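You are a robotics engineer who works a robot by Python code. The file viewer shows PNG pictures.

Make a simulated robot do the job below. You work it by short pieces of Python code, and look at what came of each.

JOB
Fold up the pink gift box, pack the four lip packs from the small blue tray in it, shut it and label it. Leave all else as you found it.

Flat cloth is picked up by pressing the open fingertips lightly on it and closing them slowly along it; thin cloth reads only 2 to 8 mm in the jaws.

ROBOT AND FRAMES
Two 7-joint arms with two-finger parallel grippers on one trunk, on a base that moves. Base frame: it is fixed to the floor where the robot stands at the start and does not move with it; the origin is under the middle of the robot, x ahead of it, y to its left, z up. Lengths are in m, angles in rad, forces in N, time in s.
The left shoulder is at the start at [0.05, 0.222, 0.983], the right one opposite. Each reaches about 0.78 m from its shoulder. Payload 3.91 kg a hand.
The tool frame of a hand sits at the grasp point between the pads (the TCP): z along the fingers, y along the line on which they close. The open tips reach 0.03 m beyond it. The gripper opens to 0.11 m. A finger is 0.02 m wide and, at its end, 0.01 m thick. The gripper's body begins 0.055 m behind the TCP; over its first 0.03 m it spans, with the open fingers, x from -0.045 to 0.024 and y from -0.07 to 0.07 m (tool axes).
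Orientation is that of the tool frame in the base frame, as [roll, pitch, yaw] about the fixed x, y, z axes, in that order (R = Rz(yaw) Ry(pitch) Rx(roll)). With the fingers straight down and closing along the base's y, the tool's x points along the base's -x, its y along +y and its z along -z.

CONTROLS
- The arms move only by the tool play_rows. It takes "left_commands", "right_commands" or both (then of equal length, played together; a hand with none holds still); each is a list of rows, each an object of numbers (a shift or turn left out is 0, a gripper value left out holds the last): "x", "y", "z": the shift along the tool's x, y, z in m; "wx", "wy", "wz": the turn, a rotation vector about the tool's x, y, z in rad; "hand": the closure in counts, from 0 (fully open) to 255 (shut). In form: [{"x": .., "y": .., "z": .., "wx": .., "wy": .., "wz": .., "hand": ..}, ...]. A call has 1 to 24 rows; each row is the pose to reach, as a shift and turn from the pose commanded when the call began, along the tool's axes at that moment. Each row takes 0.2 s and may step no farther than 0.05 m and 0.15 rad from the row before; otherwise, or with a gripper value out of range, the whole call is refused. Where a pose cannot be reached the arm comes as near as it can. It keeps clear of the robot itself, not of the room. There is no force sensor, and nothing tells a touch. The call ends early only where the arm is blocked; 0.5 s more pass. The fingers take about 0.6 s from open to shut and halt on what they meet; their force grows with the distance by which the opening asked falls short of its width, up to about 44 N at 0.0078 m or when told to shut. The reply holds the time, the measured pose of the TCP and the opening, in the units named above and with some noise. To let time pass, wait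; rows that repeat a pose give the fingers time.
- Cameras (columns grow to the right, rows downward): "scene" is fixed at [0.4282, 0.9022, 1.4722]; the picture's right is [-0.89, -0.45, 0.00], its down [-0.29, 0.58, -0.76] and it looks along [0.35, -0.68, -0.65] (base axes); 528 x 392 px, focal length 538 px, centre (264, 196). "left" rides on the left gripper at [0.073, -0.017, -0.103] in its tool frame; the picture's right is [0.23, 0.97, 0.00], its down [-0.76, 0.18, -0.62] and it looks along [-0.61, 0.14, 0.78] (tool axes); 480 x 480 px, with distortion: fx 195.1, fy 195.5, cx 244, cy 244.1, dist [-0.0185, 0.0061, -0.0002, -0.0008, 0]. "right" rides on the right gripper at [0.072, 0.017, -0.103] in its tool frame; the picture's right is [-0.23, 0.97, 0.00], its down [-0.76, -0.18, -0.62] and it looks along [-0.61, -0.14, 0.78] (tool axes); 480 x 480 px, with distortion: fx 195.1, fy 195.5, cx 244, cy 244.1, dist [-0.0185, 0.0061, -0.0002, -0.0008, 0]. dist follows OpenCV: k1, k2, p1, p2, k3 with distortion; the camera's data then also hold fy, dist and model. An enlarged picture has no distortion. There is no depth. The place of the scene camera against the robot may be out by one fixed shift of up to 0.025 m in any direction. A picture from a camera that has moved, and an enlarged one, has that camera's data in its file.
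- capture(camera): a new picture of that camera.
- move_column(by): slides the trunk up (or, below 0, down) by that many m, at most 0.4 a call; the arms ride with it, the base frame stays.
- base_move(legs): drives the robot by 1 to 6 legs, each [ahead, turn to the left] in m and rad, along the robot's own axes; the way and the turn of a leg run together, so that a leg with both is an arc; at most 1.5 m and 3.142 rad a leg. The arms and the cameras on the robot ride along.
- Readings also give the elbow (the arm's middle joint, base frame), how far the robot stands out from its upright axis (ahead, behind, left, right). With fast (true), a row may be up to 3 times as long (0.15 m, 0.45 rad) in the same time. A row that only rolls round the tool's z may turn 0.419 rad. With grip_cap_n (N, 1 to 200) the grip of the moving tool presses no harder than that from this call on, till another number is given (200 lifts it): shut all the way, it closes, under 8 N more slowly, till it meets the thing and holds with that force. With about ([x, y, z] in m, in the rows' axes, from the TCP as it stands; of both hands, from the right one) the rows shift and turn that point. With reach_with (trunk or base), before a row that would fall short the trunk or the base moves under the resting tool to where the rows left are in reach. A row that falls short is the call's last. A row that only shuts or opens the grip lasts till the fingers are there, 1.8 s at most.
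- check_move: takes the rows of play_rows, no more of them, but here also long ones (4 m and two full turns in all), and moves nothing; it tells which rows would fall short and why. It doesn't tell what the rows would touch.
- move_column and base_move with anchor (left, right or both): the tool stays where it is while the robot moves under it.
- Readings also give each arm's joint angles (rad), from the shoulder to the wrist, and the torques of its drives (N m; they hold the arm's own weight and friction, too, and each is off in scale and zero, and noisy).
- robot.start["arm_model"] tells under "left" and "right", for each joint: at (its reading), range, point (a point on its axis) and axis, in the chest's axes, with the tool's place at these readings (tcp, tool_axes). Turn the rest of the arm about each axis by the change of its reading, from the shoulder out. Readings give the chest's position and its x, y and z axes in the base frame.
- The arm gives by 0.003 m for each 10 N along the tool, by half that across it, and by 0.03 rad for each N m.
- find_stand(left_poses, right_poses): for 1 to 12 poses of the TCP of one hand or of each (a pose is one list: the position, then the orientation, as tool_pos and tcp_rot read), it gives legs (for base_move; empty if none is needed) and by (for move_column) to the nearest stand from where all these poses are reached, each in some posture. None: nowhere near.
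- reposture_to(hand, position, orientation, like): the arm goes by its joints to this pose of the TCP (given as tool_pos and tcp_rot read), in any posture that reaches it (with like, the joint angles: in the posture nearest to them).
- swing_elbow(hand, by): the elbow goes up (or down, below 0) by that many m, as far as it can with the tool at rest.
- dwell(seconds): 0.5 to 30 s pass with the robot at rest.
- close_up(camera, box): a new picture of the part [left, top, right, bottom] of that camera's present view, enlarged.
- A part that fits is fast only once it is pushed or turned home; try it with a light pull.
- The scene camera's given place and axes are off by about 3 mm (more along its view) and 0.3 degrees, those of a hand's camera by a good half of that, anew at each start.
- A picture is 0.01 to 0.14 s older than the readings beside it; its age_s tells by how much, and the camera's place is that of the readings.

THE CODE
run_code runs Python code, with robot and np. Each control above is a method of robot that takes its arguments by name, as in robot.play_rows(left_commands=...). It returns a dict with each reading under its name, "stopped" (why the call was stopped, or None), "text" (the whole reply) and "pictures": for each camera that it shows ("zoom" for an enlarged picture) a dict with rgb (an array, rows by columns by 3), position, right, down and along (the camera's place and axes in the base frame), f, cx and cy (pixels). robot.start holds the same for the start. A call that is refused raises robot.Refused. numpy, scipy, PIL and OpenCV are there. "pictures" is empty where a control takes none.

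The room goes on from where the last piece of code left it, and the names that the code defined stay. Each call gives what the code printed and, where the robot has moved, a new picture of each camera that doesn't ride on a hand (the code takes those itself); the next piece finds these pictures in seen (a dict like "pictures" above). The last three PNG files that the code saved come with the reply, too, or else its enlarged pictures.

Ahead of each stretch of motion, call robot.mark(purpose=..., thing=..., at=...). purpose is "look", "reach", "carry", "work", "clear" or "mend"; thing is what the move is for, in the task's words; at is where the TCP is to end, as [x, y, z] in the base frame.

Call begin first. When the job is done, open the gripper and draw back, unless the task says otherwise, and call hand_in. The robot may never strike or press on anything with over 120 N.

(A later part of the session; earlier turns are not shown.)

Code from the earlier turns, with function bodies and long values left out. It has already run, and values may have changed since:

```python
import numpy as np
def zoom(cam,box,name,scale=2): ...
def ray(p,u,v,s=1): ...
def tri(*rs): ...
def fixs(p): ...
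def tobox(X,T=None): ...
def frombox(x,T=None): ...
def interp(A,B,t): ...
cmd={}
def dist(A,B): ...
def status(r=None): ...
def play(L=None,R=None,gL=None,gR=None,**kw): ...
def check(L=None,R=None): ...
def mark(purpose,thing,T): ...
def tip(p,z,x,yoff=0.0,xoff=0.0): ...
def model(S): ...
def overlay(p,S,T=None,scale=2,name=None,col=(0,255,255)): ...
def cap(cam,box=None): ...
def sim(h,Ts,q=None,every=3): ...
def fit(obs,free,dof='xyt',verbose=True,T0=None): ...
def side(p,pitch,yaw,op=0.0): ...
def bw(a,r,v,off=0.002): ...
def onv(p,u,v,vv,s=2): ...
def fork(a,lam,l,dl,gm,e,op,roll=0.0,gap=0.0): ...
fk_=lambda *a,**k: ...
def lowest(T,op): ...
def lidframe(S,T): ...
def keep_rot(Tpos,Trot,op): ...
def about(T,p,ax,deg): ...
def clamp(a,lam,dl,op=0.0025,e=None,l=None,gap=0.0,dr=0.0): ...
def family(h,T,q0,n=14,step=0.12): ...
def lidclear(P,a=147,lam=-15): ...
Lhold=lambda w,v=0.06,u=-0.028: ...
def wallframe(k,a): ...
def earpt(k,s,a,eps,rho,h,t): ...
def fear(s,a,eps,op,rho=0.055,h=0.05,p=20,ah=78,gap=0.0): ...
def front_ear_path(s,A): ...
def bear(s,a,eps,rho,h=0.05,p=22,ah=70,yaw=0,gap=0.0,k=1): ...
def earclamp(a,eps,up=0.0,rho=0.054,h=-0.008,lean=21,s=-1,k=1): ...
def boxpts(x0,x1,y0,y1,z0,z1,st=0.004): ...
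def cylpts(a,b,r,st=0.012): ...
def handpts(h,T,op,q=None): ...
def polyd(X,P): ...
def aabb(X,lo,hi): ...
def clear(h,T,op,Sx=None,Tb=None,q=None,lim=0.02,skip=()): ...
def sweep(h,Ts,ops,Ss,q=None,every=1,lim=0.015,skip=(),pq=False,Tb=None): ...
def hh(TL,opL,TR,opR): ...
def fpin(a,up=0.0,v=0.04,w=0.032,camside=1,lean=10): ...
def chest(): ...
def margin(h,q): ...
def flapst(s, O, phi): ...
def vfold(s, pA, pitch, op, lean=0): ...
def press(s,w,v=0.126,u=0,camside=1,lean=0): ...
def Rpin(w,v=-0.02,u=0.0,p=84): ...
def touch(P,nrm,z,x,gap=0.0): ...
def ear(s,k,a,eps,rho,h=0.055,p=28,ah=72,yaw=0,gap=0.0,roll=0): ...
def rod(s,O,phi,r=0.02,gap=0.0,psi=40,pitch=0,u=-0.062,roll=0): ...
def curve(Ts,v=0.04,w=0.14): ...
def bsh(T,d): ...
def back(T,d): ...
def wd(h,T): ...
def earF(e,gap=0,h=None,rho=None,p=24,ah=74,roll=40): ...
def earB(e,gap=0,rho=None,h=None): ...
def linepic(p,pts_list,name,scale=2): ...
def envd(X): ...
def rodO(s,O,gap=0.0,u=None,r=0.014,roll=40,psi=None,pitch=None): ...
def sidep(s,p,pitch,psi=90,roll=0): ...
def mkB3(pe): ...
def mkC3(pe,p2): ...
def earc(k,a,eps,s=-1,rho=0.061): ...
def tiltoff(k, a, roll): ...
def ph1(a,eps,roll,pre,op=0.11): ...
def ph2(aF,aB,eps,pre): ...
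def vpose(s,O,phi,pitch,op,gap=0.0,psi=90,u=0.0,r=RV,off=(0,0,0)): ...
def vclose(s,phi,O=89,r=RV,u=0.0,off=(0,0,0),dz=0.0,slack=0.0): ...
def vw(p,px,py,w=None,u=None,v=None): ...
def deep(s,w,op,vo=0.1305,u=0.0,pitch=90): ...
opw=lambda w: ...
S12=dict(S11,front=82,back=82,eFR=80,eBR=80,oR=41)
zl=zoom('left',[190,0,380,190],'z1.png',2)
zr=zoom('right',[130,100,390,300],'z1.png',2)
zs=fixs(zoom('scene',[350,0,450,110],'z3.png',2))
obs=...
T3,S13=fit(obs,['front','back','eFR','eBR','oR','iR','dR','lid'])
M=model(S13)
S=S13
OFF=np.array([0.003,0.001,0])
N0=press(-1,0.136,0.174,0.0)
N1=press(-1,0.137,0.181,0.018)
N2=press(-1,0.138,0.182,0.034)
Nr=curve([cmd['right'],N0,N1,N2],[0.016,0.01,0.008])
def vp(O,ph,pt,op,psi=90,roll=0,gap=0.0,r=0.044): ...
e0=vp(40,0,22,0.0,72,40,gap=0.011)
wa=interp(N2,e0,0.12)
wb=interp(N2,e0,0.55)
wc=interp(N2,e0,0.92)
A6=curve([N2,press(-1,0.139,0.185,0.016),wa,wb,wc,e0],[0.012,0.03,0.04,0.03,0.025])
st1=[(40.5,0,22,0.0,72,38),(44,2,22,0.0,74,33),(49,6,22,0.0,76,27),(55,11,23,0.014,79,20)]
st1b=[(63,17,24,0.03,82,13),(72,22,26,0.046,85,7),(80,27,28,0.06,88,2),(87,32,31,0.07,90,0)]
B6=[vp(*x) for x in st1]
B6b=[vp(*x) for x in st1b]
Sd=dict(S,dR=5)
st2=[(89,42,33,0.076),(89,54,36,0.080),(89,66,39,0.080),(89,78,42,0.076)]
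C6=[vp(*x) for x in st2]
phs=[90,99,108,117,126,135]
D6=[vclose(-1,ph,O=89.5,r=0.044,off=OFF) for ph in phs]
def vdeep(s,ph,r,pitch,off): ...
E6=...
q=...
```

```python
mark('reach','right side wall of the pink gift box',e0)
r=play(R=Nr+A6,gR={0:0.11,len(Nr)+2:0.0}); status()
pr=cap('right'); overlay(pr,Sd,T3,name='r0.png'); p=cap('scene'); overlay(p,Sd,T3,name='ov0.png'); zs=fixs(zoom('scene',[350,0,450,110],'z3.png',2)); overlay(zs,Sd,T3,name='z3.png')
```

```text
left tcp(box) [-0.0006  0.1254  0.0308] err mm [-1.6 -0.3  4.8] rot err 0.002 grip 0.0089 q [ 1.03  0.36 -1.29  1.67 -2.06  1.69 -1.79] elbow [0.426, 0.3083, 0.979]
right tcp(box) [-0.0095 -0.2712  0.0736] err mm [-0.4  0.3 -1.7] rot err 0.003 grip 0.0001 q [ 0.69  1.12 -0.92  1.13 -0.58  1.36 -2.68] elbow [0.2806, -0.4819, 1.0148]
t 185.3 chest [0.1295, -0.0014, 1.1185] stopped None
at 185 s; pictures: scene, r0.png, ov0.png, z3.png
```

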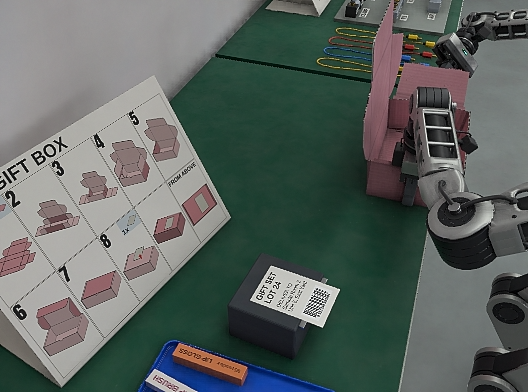

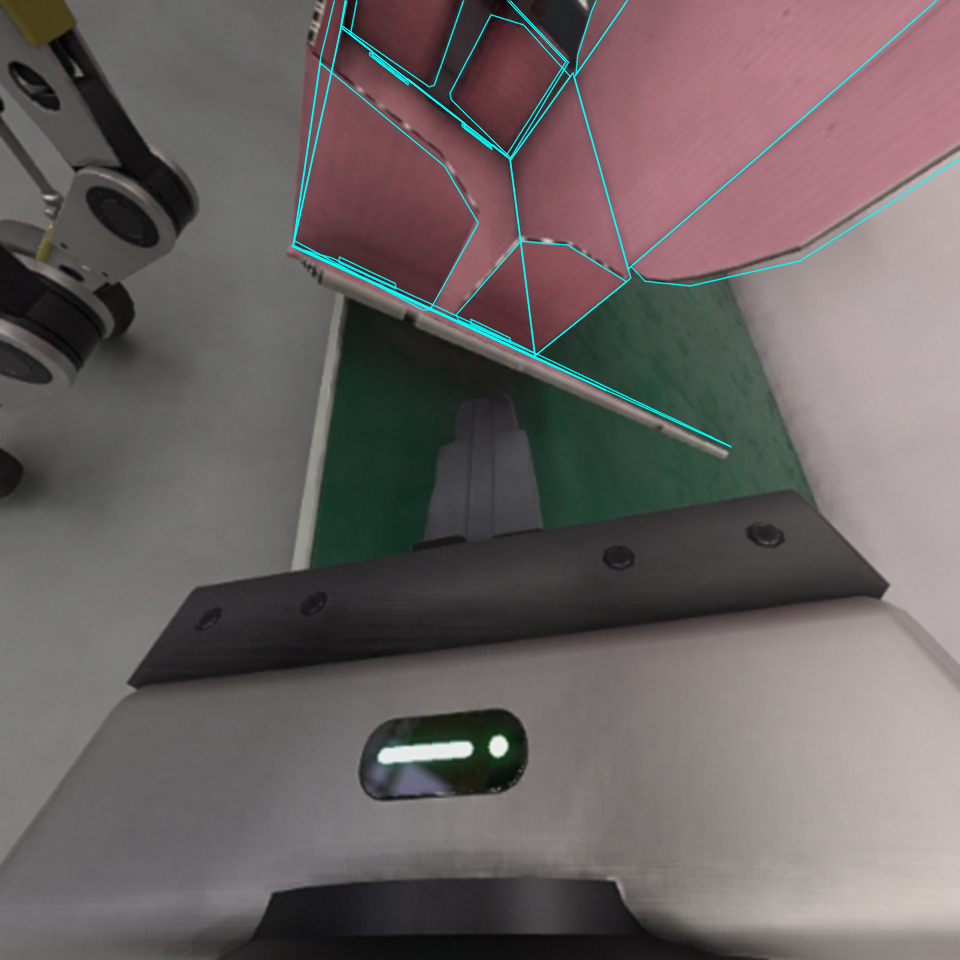

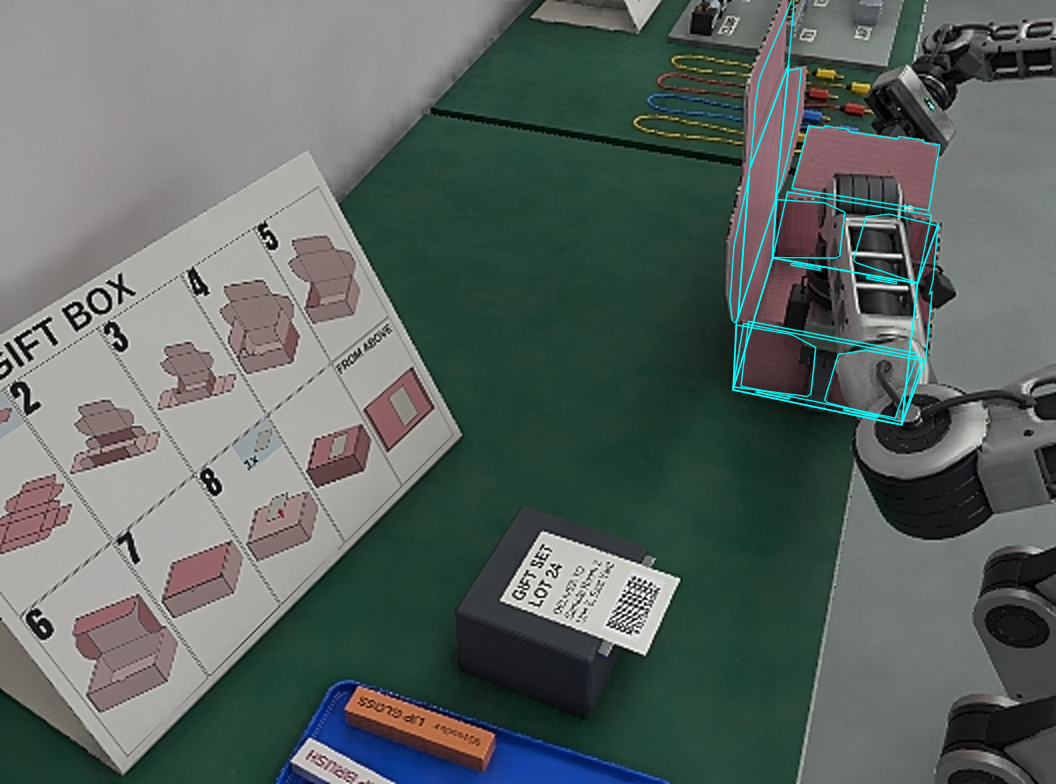

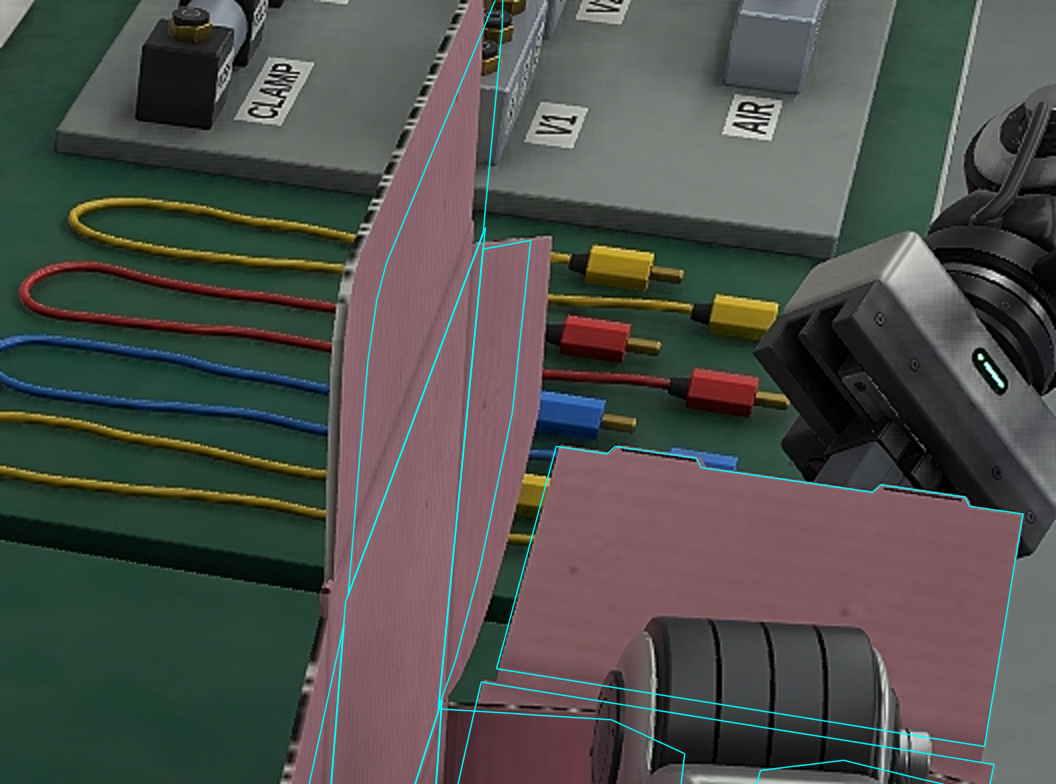

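```python
obs=[(pr,('floor',0),294,246),(pr,('floor',3),535,355),(pr,('dR',3),805,247),(pr,('iR',10),729,450),(pr,('eFR',3),480,214),(pr,('eBR',3),520,240),
     (zs,('dR',4),552,236),(zs,('dR',5),473,244),(zs,('iR',1),1021,514),(zs,('iR',10),558,447),(zs,('oR',2),481,682),(zs,('back',1),447,706)]
T4,S14=fit(obs,['front','back','eFR','eBR','oR','iR','dR','lid'],T0=T3)
print(np.round(model(S14)['dR'],4))
X,e=tri(ray(pr,729,450,2),ray(zs,558,447,2)); print('I rear end',np.round(tobox(X,T4),4),np.round(e,4))
for zz in (445,430,460):
    X,e=tri(ray(pr,805,247,2),ray(zs,536+(445-zz)*0.1,zz,2)); print('dust corner',np.round(tobox(X,T4),4),np.round(e,4))
```

```text
{'x': np.float64(0.3), 'y': np.float64(-0.3), 't': np.float64(-0.1)} {'front': np.float64(88.9), 'back': np.float64(85.4), 'eFR': np.float64(89.0), 'eBR': np.float64(81.6), 'oR': np.float64(39.1), 'iR': np.float64(0.6), 'dR': np.float64(10.8), 'lid': np.float64(-0.1)} res mm [0.7 2.1 3.2 0.1 0.  0.6 1.9 0.9 0.6 0.5 0.  2.5]
centre [ 0.5622 -0.078   0.783 ] yaw 8.0941372186434
[[ 0.0897 -0.118   0.0837]
 [ 0.0865 -0.1376  0.09  ]
 [ 0.0833 -0.1636  0.1113]
 [ 0.0815 -0.1902  0.1516]
 [ 0.0861 -0.1907  0.2084]
 [ 0.102  -0.118   0.2342]]
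I rear end [ 0.0756 -0.2604  0.1084] [0.0001 0.0001]
dust corner [ 0.0808 -0.1881  0.149 ] [0.0065 0.0065]
dust corner [ 0.0805 -0.19    0.151 ] [0.0042 0.0042]
dust corner [ 0.0812 -0.1862  0.1471] [0.0087 0.0087]
at 185 s; pictures: none, as the robot has not moved
```

```python
S=dict(S14,front=87.5,eFR=81)
mark('work','right side wall of the pink gift box',E6[-1][0])
r=play(R=B6,gR={3:0.014}); status()
Sx=dict(S,oR=55,iR=11,eFR=85,eBR=85)
pr=cap('right'); overlay(pr,Sx,T4,name='r0.png'); zs=fixs(zoom('scene',[360,30,490,160],'z3.png',2)); overlay(zs,Sx,T4,name='z3.png')
```

```text
Traceback (most recent call last):
  File "code113", line 3, in <module>
    r=play(R=B6,gR={3:0.014}); status()
  File "code14", line 50, in play
    r=robot.play_rows(**args,**kw); last['r']=r
Refused: row 4 steps farther than a row can; nothing moved
at 185 s; pictures: scene
```

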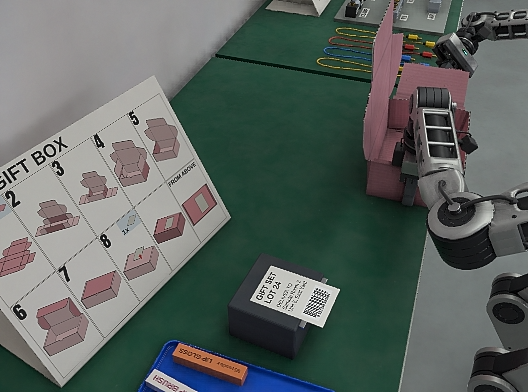

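```python
st1=[(40,0,22,0.0,73,34),(43,2,22,0.0,75,29),(47,5,22,0.0,77,24),(51,8,22,0.0,79,19),(56,11,23,0.016,81,14)]
st1b=[(64,17,24,0.032,83,9),(73,22,26,0.048,85,5),(81,27,28,0.061,86,3),(87,32,31,0.07,87,2)]
B6=[vp(*x) for x in st1]; B6b=[vp(*x) for x in st1b]
X=[cmd['right']]+B6+B6b+C6+[d[0] for d in D6+E6]; print(np.round([dist(a,b)[1] for a,b in zip(X[:-1],X[1:])],3))
r=play(R=B6,gR={4:0.016}); status()
Sx=dict(S,oR=56,iR=11,eFR=85,eBR=85)
pr=cap('right'); overlay(pr,Sx,T4,name='r0.png'); zs=fixs(zoom('scene',[360,30,490,160],'z3.png',2)); overlay(zs,Sx,T4,name='z3.png')
```

```text
[0.112 0.105 0.105 0.105 0.107 0.108 0.097 0.057 0.06  0.084 0.052 0.052 0.052 0.044 0.079 0.079 0.079 0.079 0.079 0.122 0.105 0.087 0.07  0.017]
left tcp(box) [-0.0006  0.1254  0.0308] err mm [-1.6 -0.3  4.8] rot err 0.002 grip 0.0089 q [ 1.03  0.36 -1.29  1.68 -2.06  1.69 -1.79] elbow [0.426, 0.3083, 0.979]
right tcp(box) [-0.0051 -0.2342  0.1095] err mm [ 0.1 -0.7 -2. ] rot err 0.005 grip 0.0162 q [ 0.76  1.08 -0.86  1.22 -0.71  1.45 -3.01] elbow [0.2938, -0.476, 1.0162]
t 186.6 chest [0.1295, -0.0014, 1.1185] stopped None
at 187 s; pictures: scene, r0.png, z3.png
```

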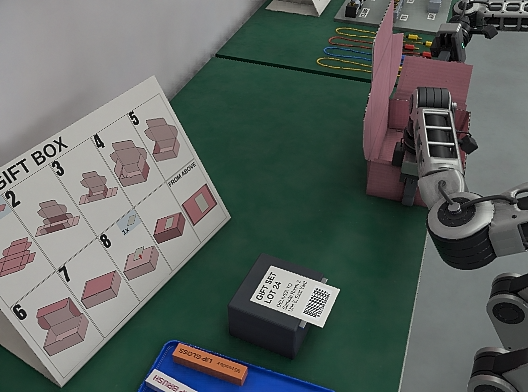

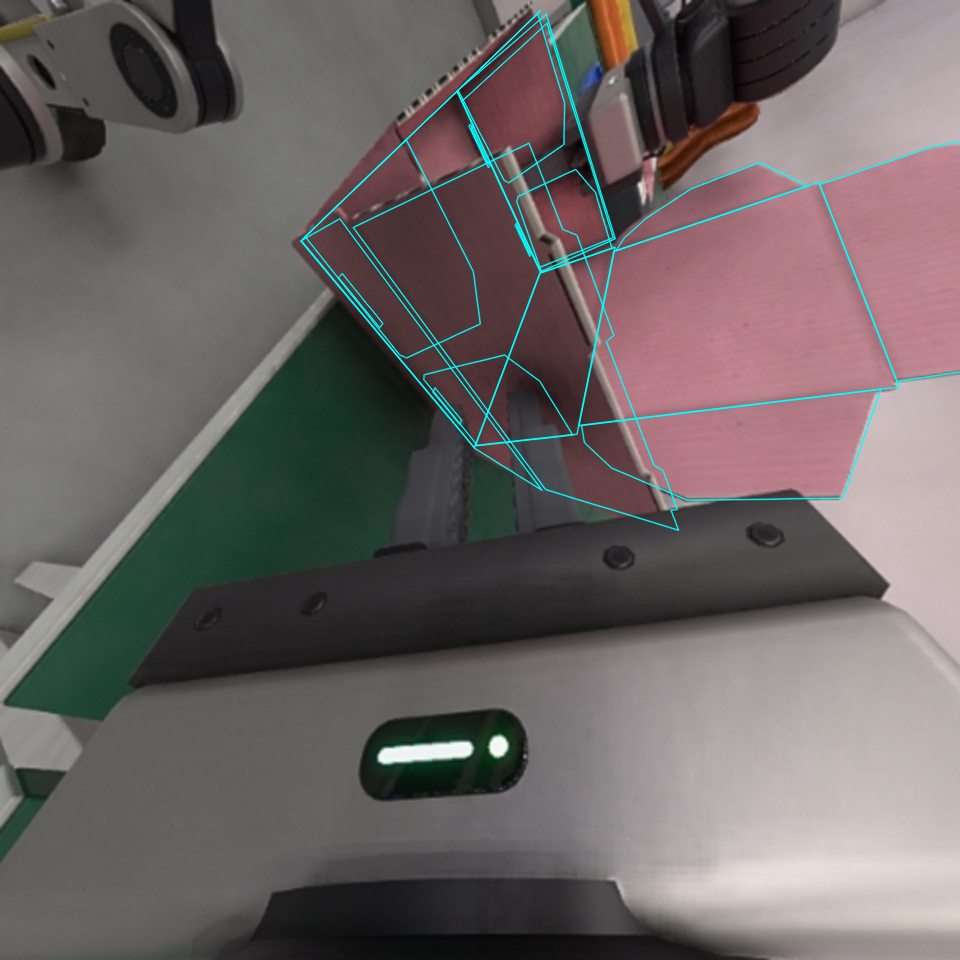

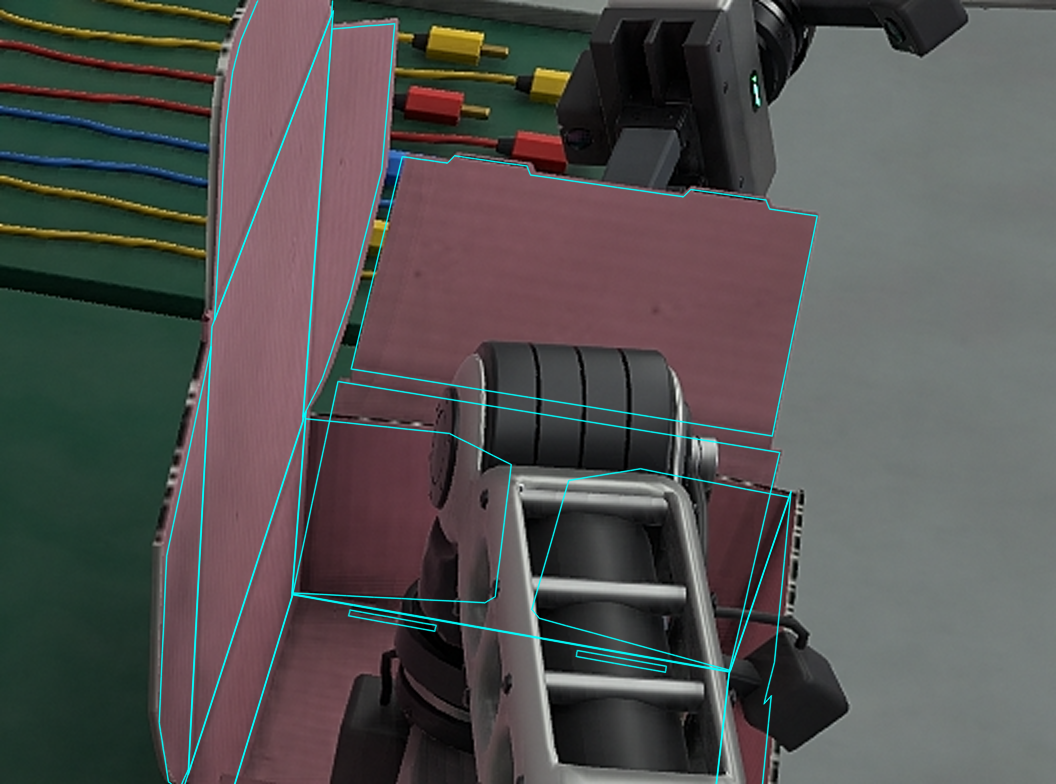

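```python
rows=B6b+C6+[d[0] for d in D6+E6]
c=check(R=rows)
st1b=[(64,17,26,0.032,82,13),(73,22,29,0.048,83,11),(81,27,31,0.061,84,9),(87,32,33,0.07,86,6)]
st2=[(89,42,35,0.076,88,3),(89,54,37,0.080,90,0),(89,66,40,0.080,90,0),(89,78,42,0.076,90,0)]
B6b=[vp(*x) for x in st1b]; C6=[vp(*x) for x in st2]
rows=B6b+C6+[d[0] for d in D6+E6]
c=check(R=rows); sim('right',rows,every=2)
```

```text
every row is in reach
every row is in reach
right 0 [ 0.74  1.08 -0.81  1.33 -0.79  1.41 -2.94] [0. 0.] elbow [ 0.29 -0.48  1.02]
right 2 [ 0.7   1.04 -0.74  1.48 -0.96  1.37 -2.85] [0. 0.] elbow [ 0.3  -0.47  1.  ]
right 4 [ 0.71  0.93 -0.69  1.48 -1.11  1.43 -2.9 ] [0. 0.] elbow [ 0.31 -0.45  0.99]
right 6 [ 0.72  0.87 -0.68  1.49 -1.24  1.48 -2.91] [0. 0.] elbow [ 0.32 -0.44  0.98]
right 8 [ 0.72  0.85 -0.69  1.54 -1.34  1.46 -2.84] [0. 0.] elbow [ 0.33 -0.44  0.97]
right 10 [ 0.78  0.85 -0.76  1.61 -1.47  1.48 -2.74] [0. 0.] elbow [ 0.34 -0.44  0.98]
right 12 [ 0.86  0.85 -0.86  1.66 -1.59  1.5  -2.64] [0. 0.] elbow [ 0.35 -0.44  0.99]
right 14 [ 0.97  0.82 -1.02  1.71 -1.73  1.54 -2.51] [0. 0.] elbow [ 0.36 -0.43  1.01]
right 16 [ 1.08  0.77 -1.21  1.73 -1.85  1.57 -2.38] [0. 0.] elbow [ 0.38 -0.42  1.02]
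right 18 [ 1.15  0.74 -1.34  1.72 -1.88  1.55 -2.33] [0. 0.] elbow [ 0.39 -0.41  1.03]
at 187 s; pictures: scene
```

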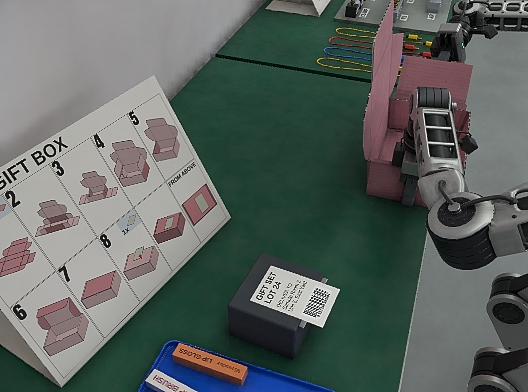

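```python
rows=B6b+C6[:2]; g={i:x[3] for i,x in enumerate(st1b+st2[:2])}
r=play(R=rows,gR=g); status()
Sx=dict(S,oR=89,iR=52,eFR=89,eBR=89)
pr=cap('right'); overlay(pr,Sx,T4,name='r0.png'); zs=fixs(zoom('scene',[360,30,490,160],'z3.png',2)); overlay(zs,Sx,T4,name='z3.png'); pl=cap('left'); overlay(pl,Sx,T4,name='l0.png')
```

```text
left tcp(box) [-0.0006  0.1253  0.0308] err mm [-1.6 -0.4  4.8] rot err 0.002 grip 0.0089 q [ 1.03  0.36 -1.29  1.67 -2.06  1.69 -1.79] elbow [0.426, 0.3083, 0.979]
right tcp(box) [ 0.0019 -0.1442  0.0989] err mm [-1.1  0.3 -1. ] rot err 0.004 grip 0.0805 q [ 0.87  0.97 -0.94  1.46 -1.03  1.37 -3.02] elbow [0.3262, -0.4561, 1.0092]
t 188.2 chest [0.1295, -0.0013, 1.1185] stopped None
at 188 s; pictures: scene, r0.png, z3.png, l0.png
```

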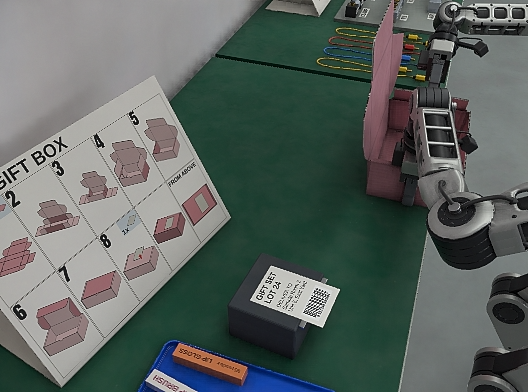

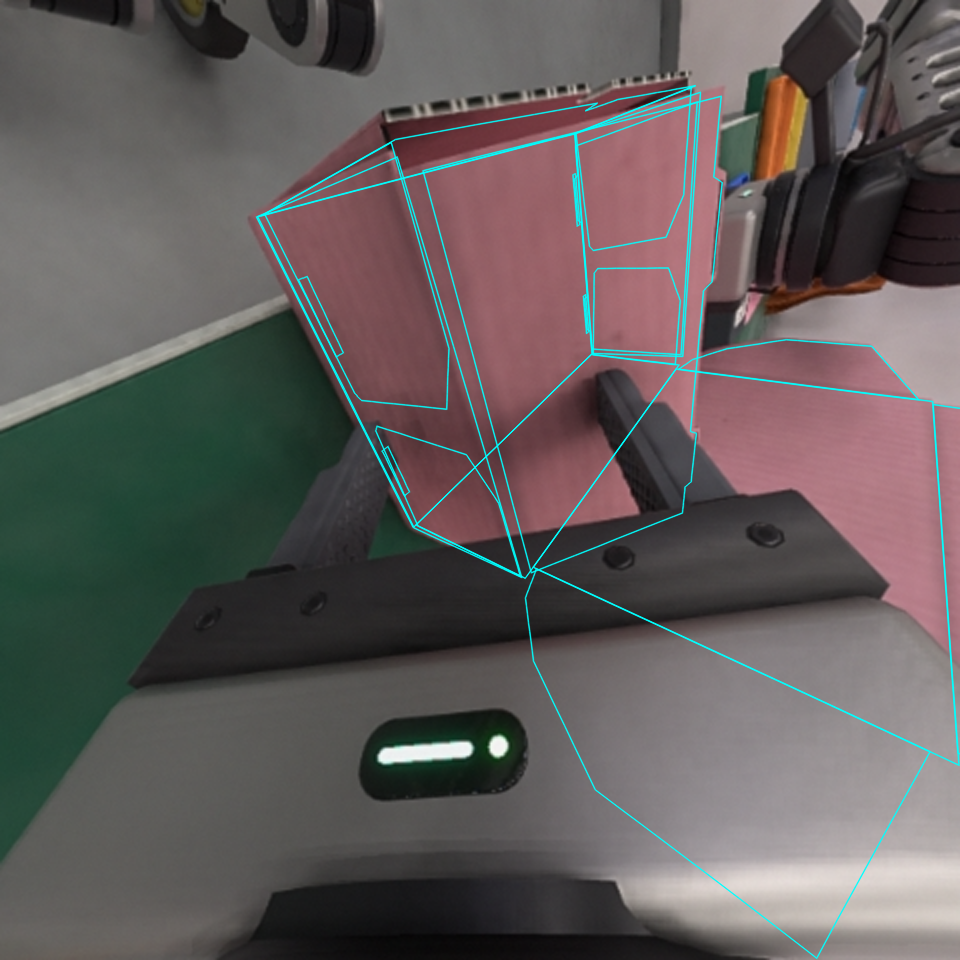

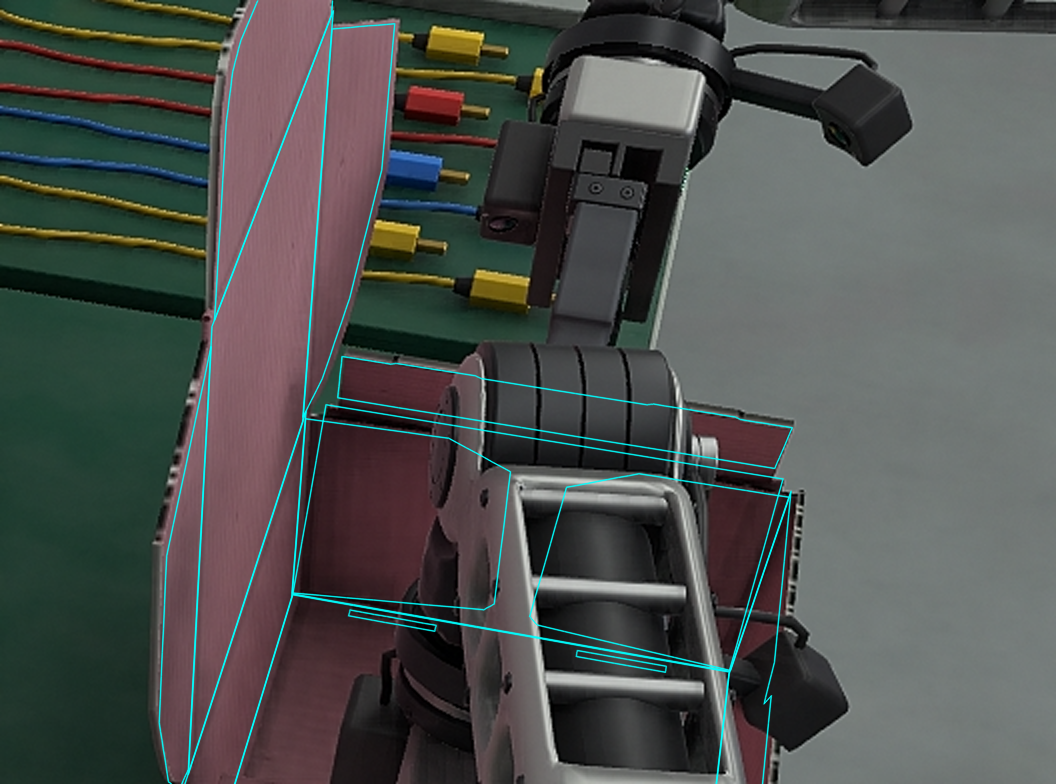

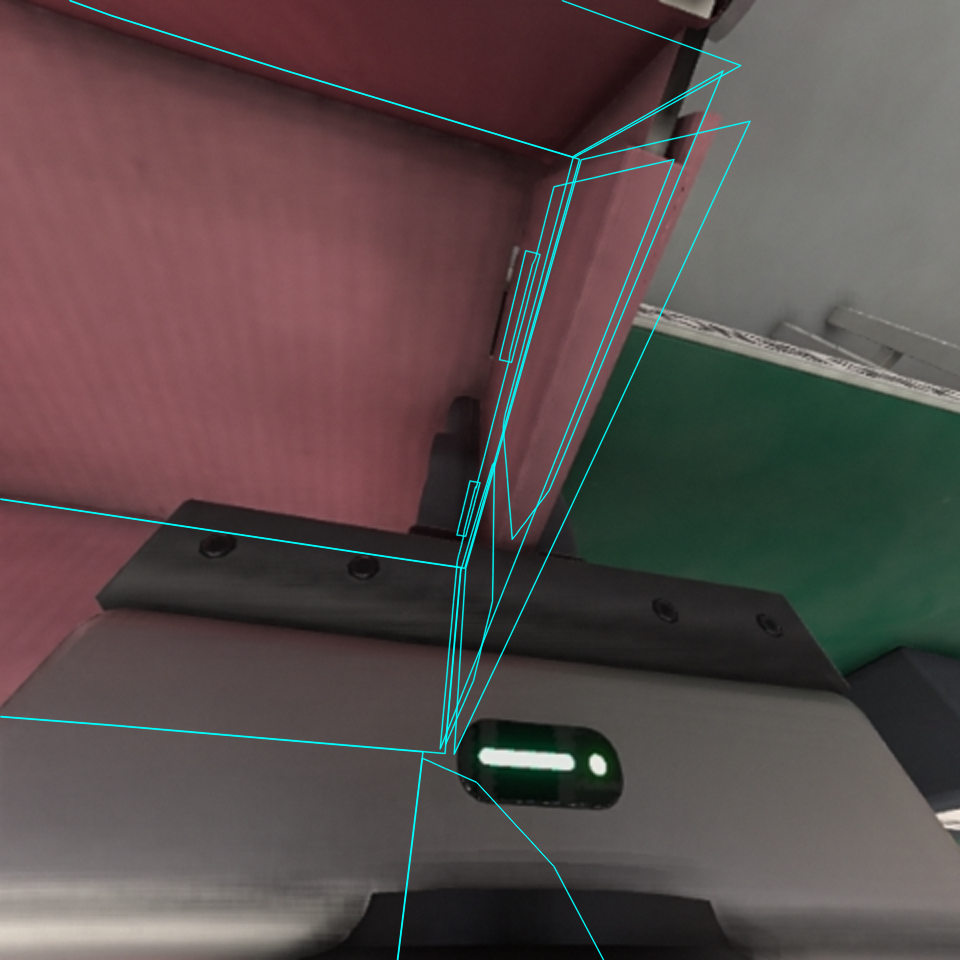

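```python
rows=C6[2:]+[d[0] for d in D6+E6]; ops=[0.080,0.076]+[d[1] for d in D6+E6]
g={2:0.076,3:0.0706,4:0.0657,5:0.0605,6:0.0549,7:0.049,8:0.0435,10:0.0403,12:0.037}
c=check(R=rows); assert 'every row' in c['text']
r=play(R=rows,gR=g); status()
S.update(front=84.5); Sx=dict(S,oR=90,iR=159,eFR=90,eBR=90)
pr=cap('right'); overlay(pr,Sx,T4,name='r0.png'); zr=zoom('right',[130,30,290,190],'z1.png',2); zs=fixs(zoom('scene',[360,30,490,160],'z3.png',2)); overlay(zs,Sx,T4,name='z3.png')
```

```text
every row is in reach
left tcp(box) [-0.0005  0.1255  0.0308] err mm [-1.5 -0.2  4.8] rot err 0.004 grip 0.0089 q [ 1.03  0.36 -1.29  1.67 -2.06  1.69 -1.79] elbow [0.426, 0.3083, 0.979]
right tcp(box) [ 0.0035 -0.1123  0.0403] err mm [ 0.5 -0.7 -2.2] rot err 0.005 grip 0.0373 q [ 1.13  0.75 -1.32  1.72 -1.9   1.55 -2.34] elbow [0.3901, -0.4085, 1.0231]
t 191.4 chest [0.1295, -0.0014, 1.1185] stopped None
at 191 s; pictures: scene, r0.png, z1.png, z3.png
```

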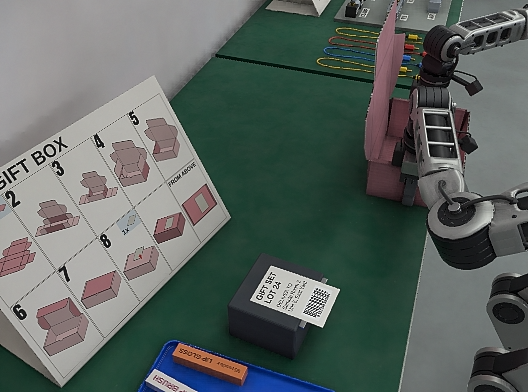

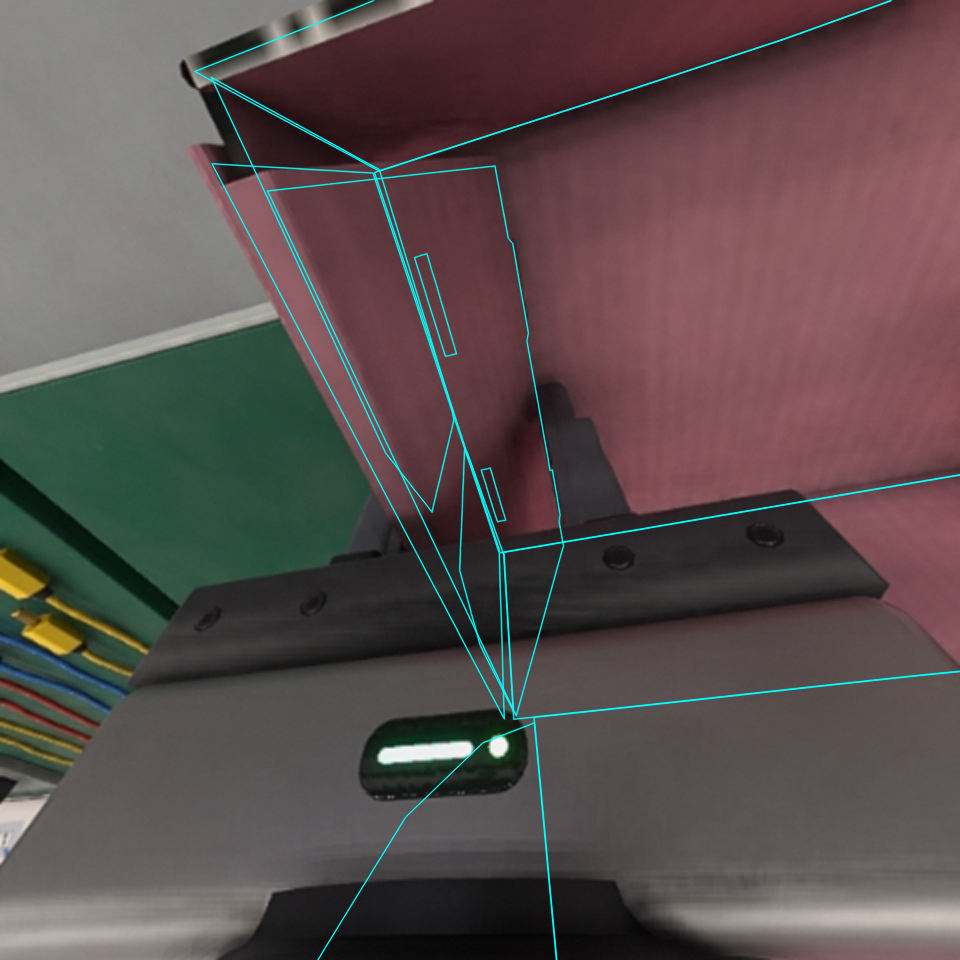

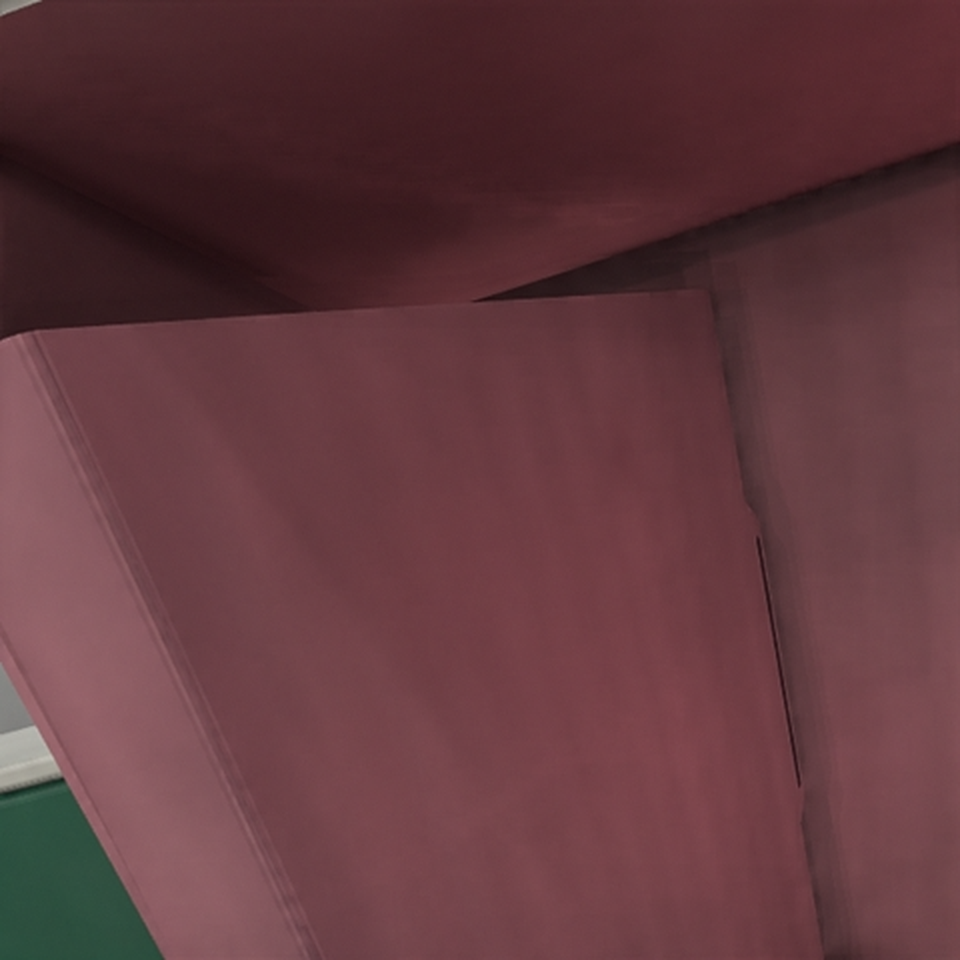

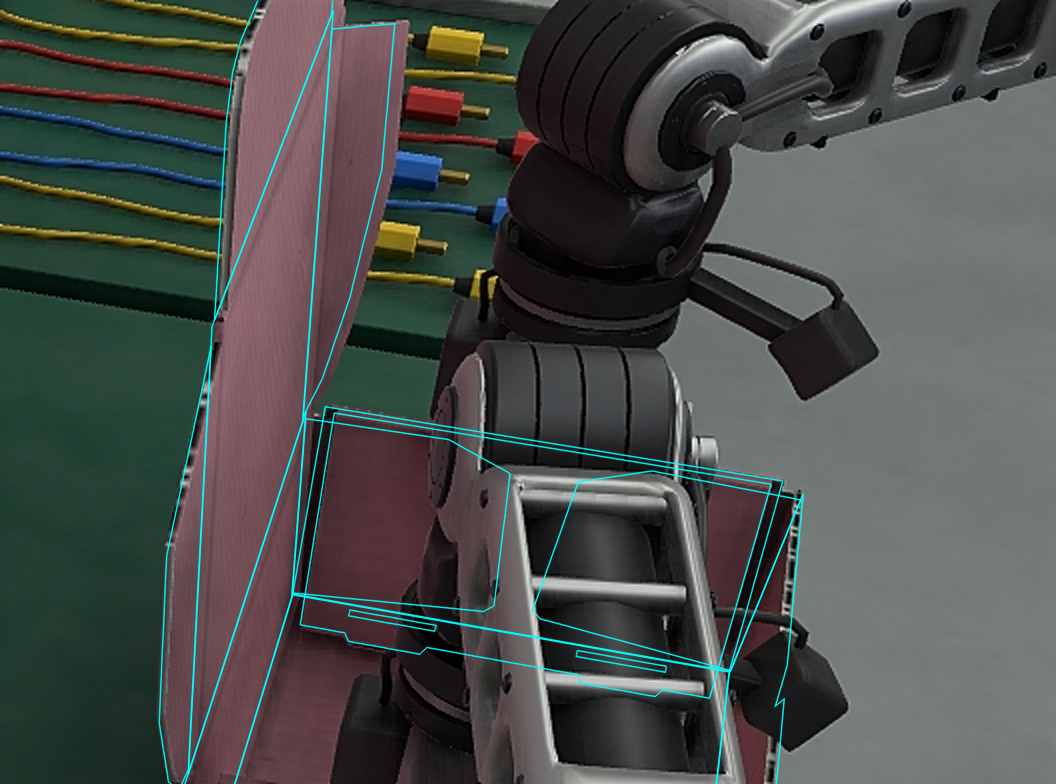

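```python
oc=[0.031,0.026,0.021,0.016,0.011,0.006,0.002]
rows=[deep(-1,0.0125,max(o+0.003,0.0092),u=0.003,vo=0.1297) for o in oc]
r=play(R=rows+[rows[-1]],gR={i+1:o for i,o in enumerate(oc)}); status()
Sx=dict(S,oR=90,iR=180,eFR=90,eBR=90,front=86,back=86.5)
pr=cap('right'); overlay(pr,Sx,T4,name='r0.png'); zr=zoom('right',[80,30,240,190],'z1.png',2); zs=fixs(zoom('scene',[380,92,420,122],'z3.png',2))
```

```text
left tcp(box) [0.0003 0.1259 0.0304] err mm [-0.7  0.2  4.4] rot err 0.005 grip 0.0089 q [ 1.03  0.36 -1.29  1.67 -2.06  1.69 -1.79] elbow [0.426, 0.3083, 0.979]
right tcp(box) [ 0.0031 -0.1253  0.0409] err mm [ 0.1 -0.2 -1.6] rot err 0.005 grip 0.0086 q [ 1.13  0.78 -1.32  1.71 -1.88  1.55 -2.37] elbow [0.3848, -0.4186, 1.0258]
t 193.2 chest [0.1296, -0.0013, 1.1185] stopped None
at 193 s; pictures: scene, r0.png, z1.png, z3.png
```

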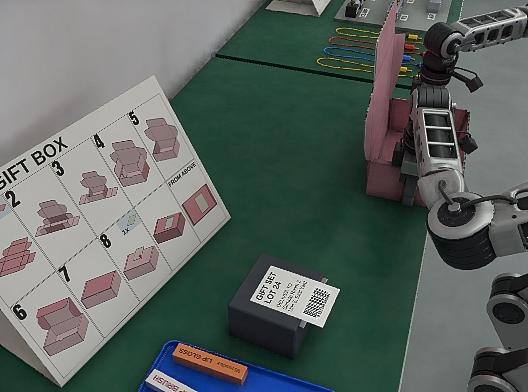

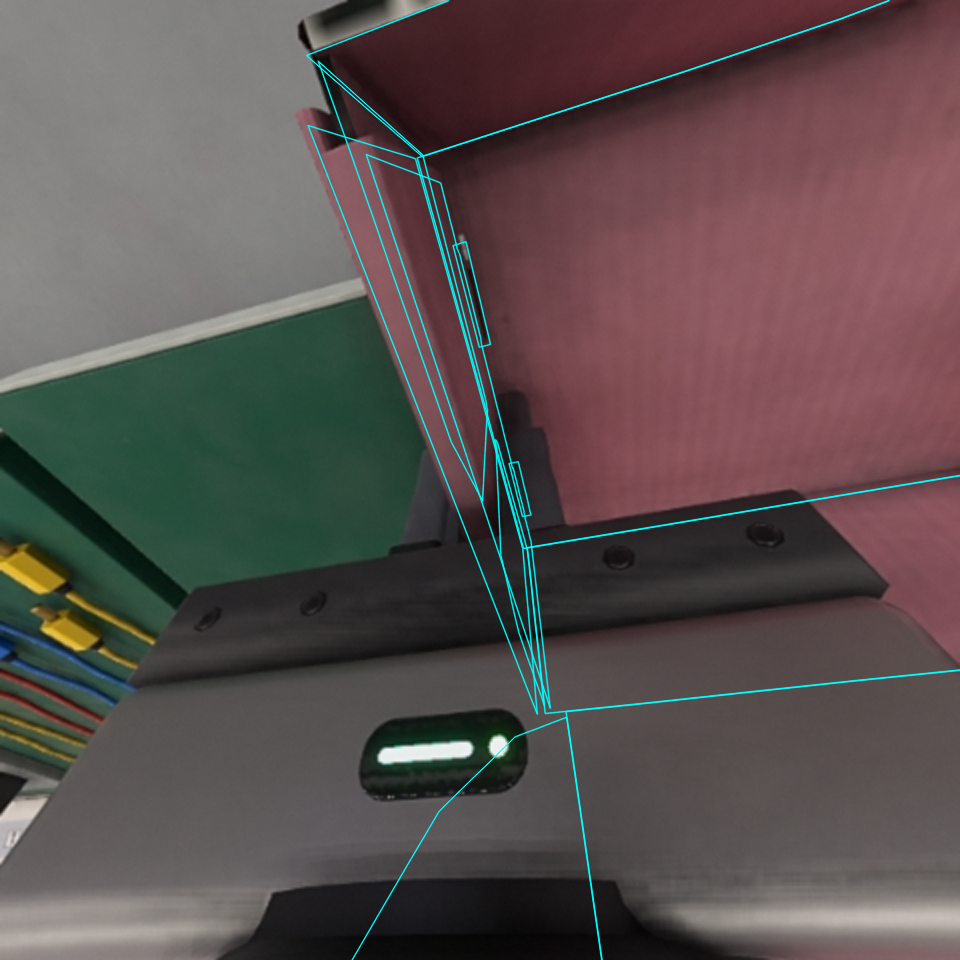

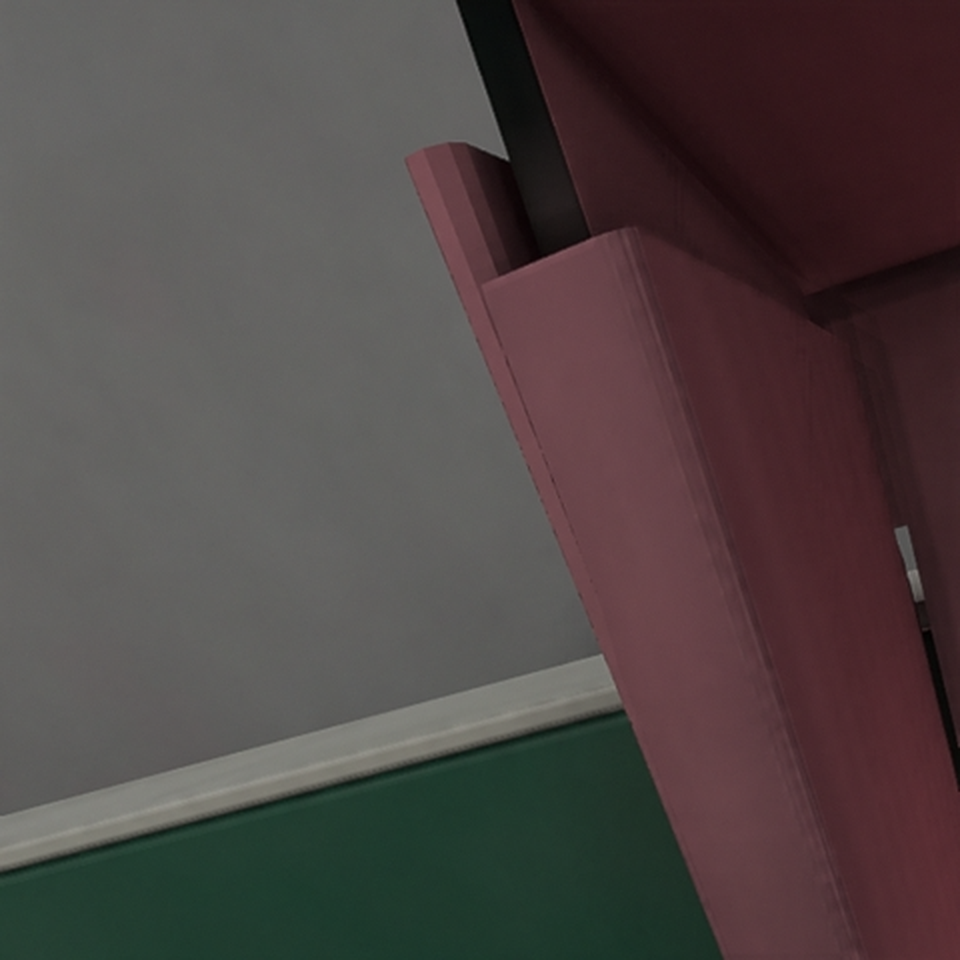

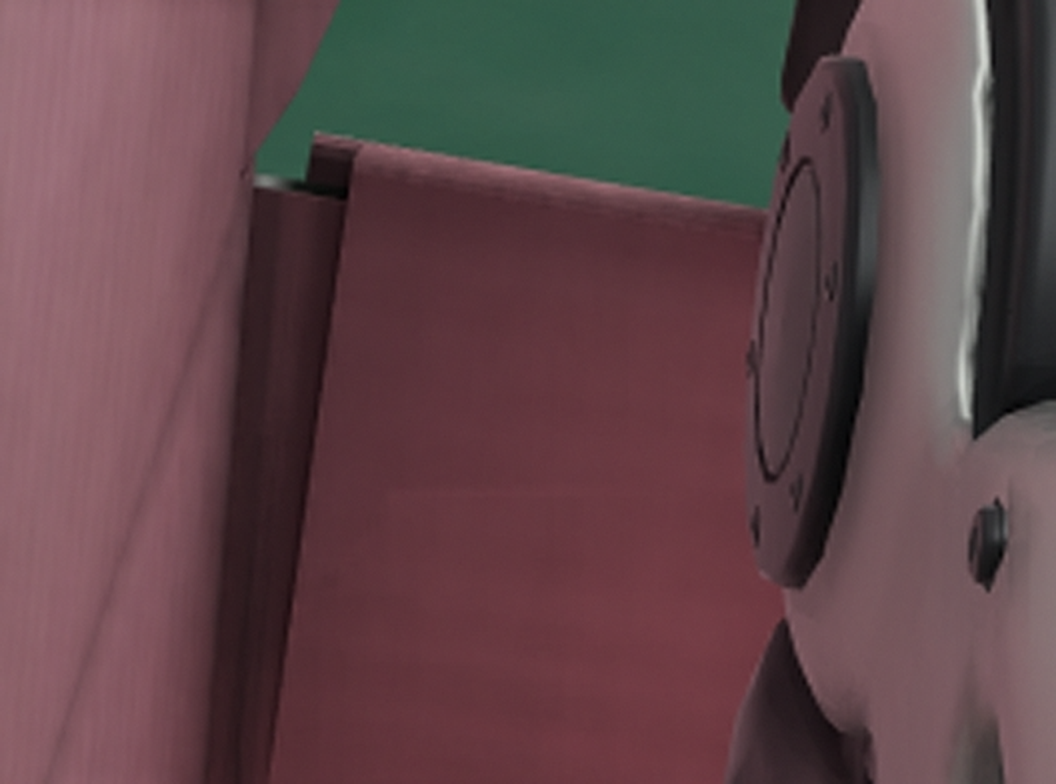

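```python
mark('clear','side walls of the pink gift box',deep(1,0.03,0.0095))
r=play(L=[deep(1,0.002,0.0095,u=0.001),deep(1,0.012,0.0095,u=0.001)],R=[cmd['right']]*2,gL={0:0.024},gR={0:0.024}) if False else None
r=play(L=[cmd['left']],R=[cmd['right']],gL={0:0.014},gR={0:0.014})
r=play(L=[deep(1,w,0.0095,u=0.001) for w in (0.006,0.02)],R=[deep(-1,w,0.0092,u=0.003,vo=0.1297) for w in (0.015,0.022)],gL={0:0.03},gR={0:0.03}); status()
zl=zoom('left',[190,30,370,210],'z1.png',2); zr=zoom('right',[118,30,298,210],'z2.png',2); p=cap('scene'); overlay(p,Sx,T4,name='ov0.png')
```

```text
left tcp(box) [-0.0007  0.1252  0.0497] err mm [-1.7 -0.5 -0.3] rot err 0.007 grip 0.0299 q [ 1.07  0.36 -1.27  1.7  -2.03  1.72 -1.78] elbow [0.4328, 0.3091, 0.987]
right tcp(box) [ 0.0026 -0.1246  0.0506] err mm [-0.4  0.5 -1.4] rot err 0.004 grip 0.0298 q [ 1.14  0.78 -1.31  1.73 -1.88  1.57 -2.36] elbow [0.3878, -0.4201, 1.0303]
t 195.4 chest [0.1298, -0.0008, 1.1184] stopped None
at 195 s; pictures: scene, z1.png, z2.png, ov0.png
```

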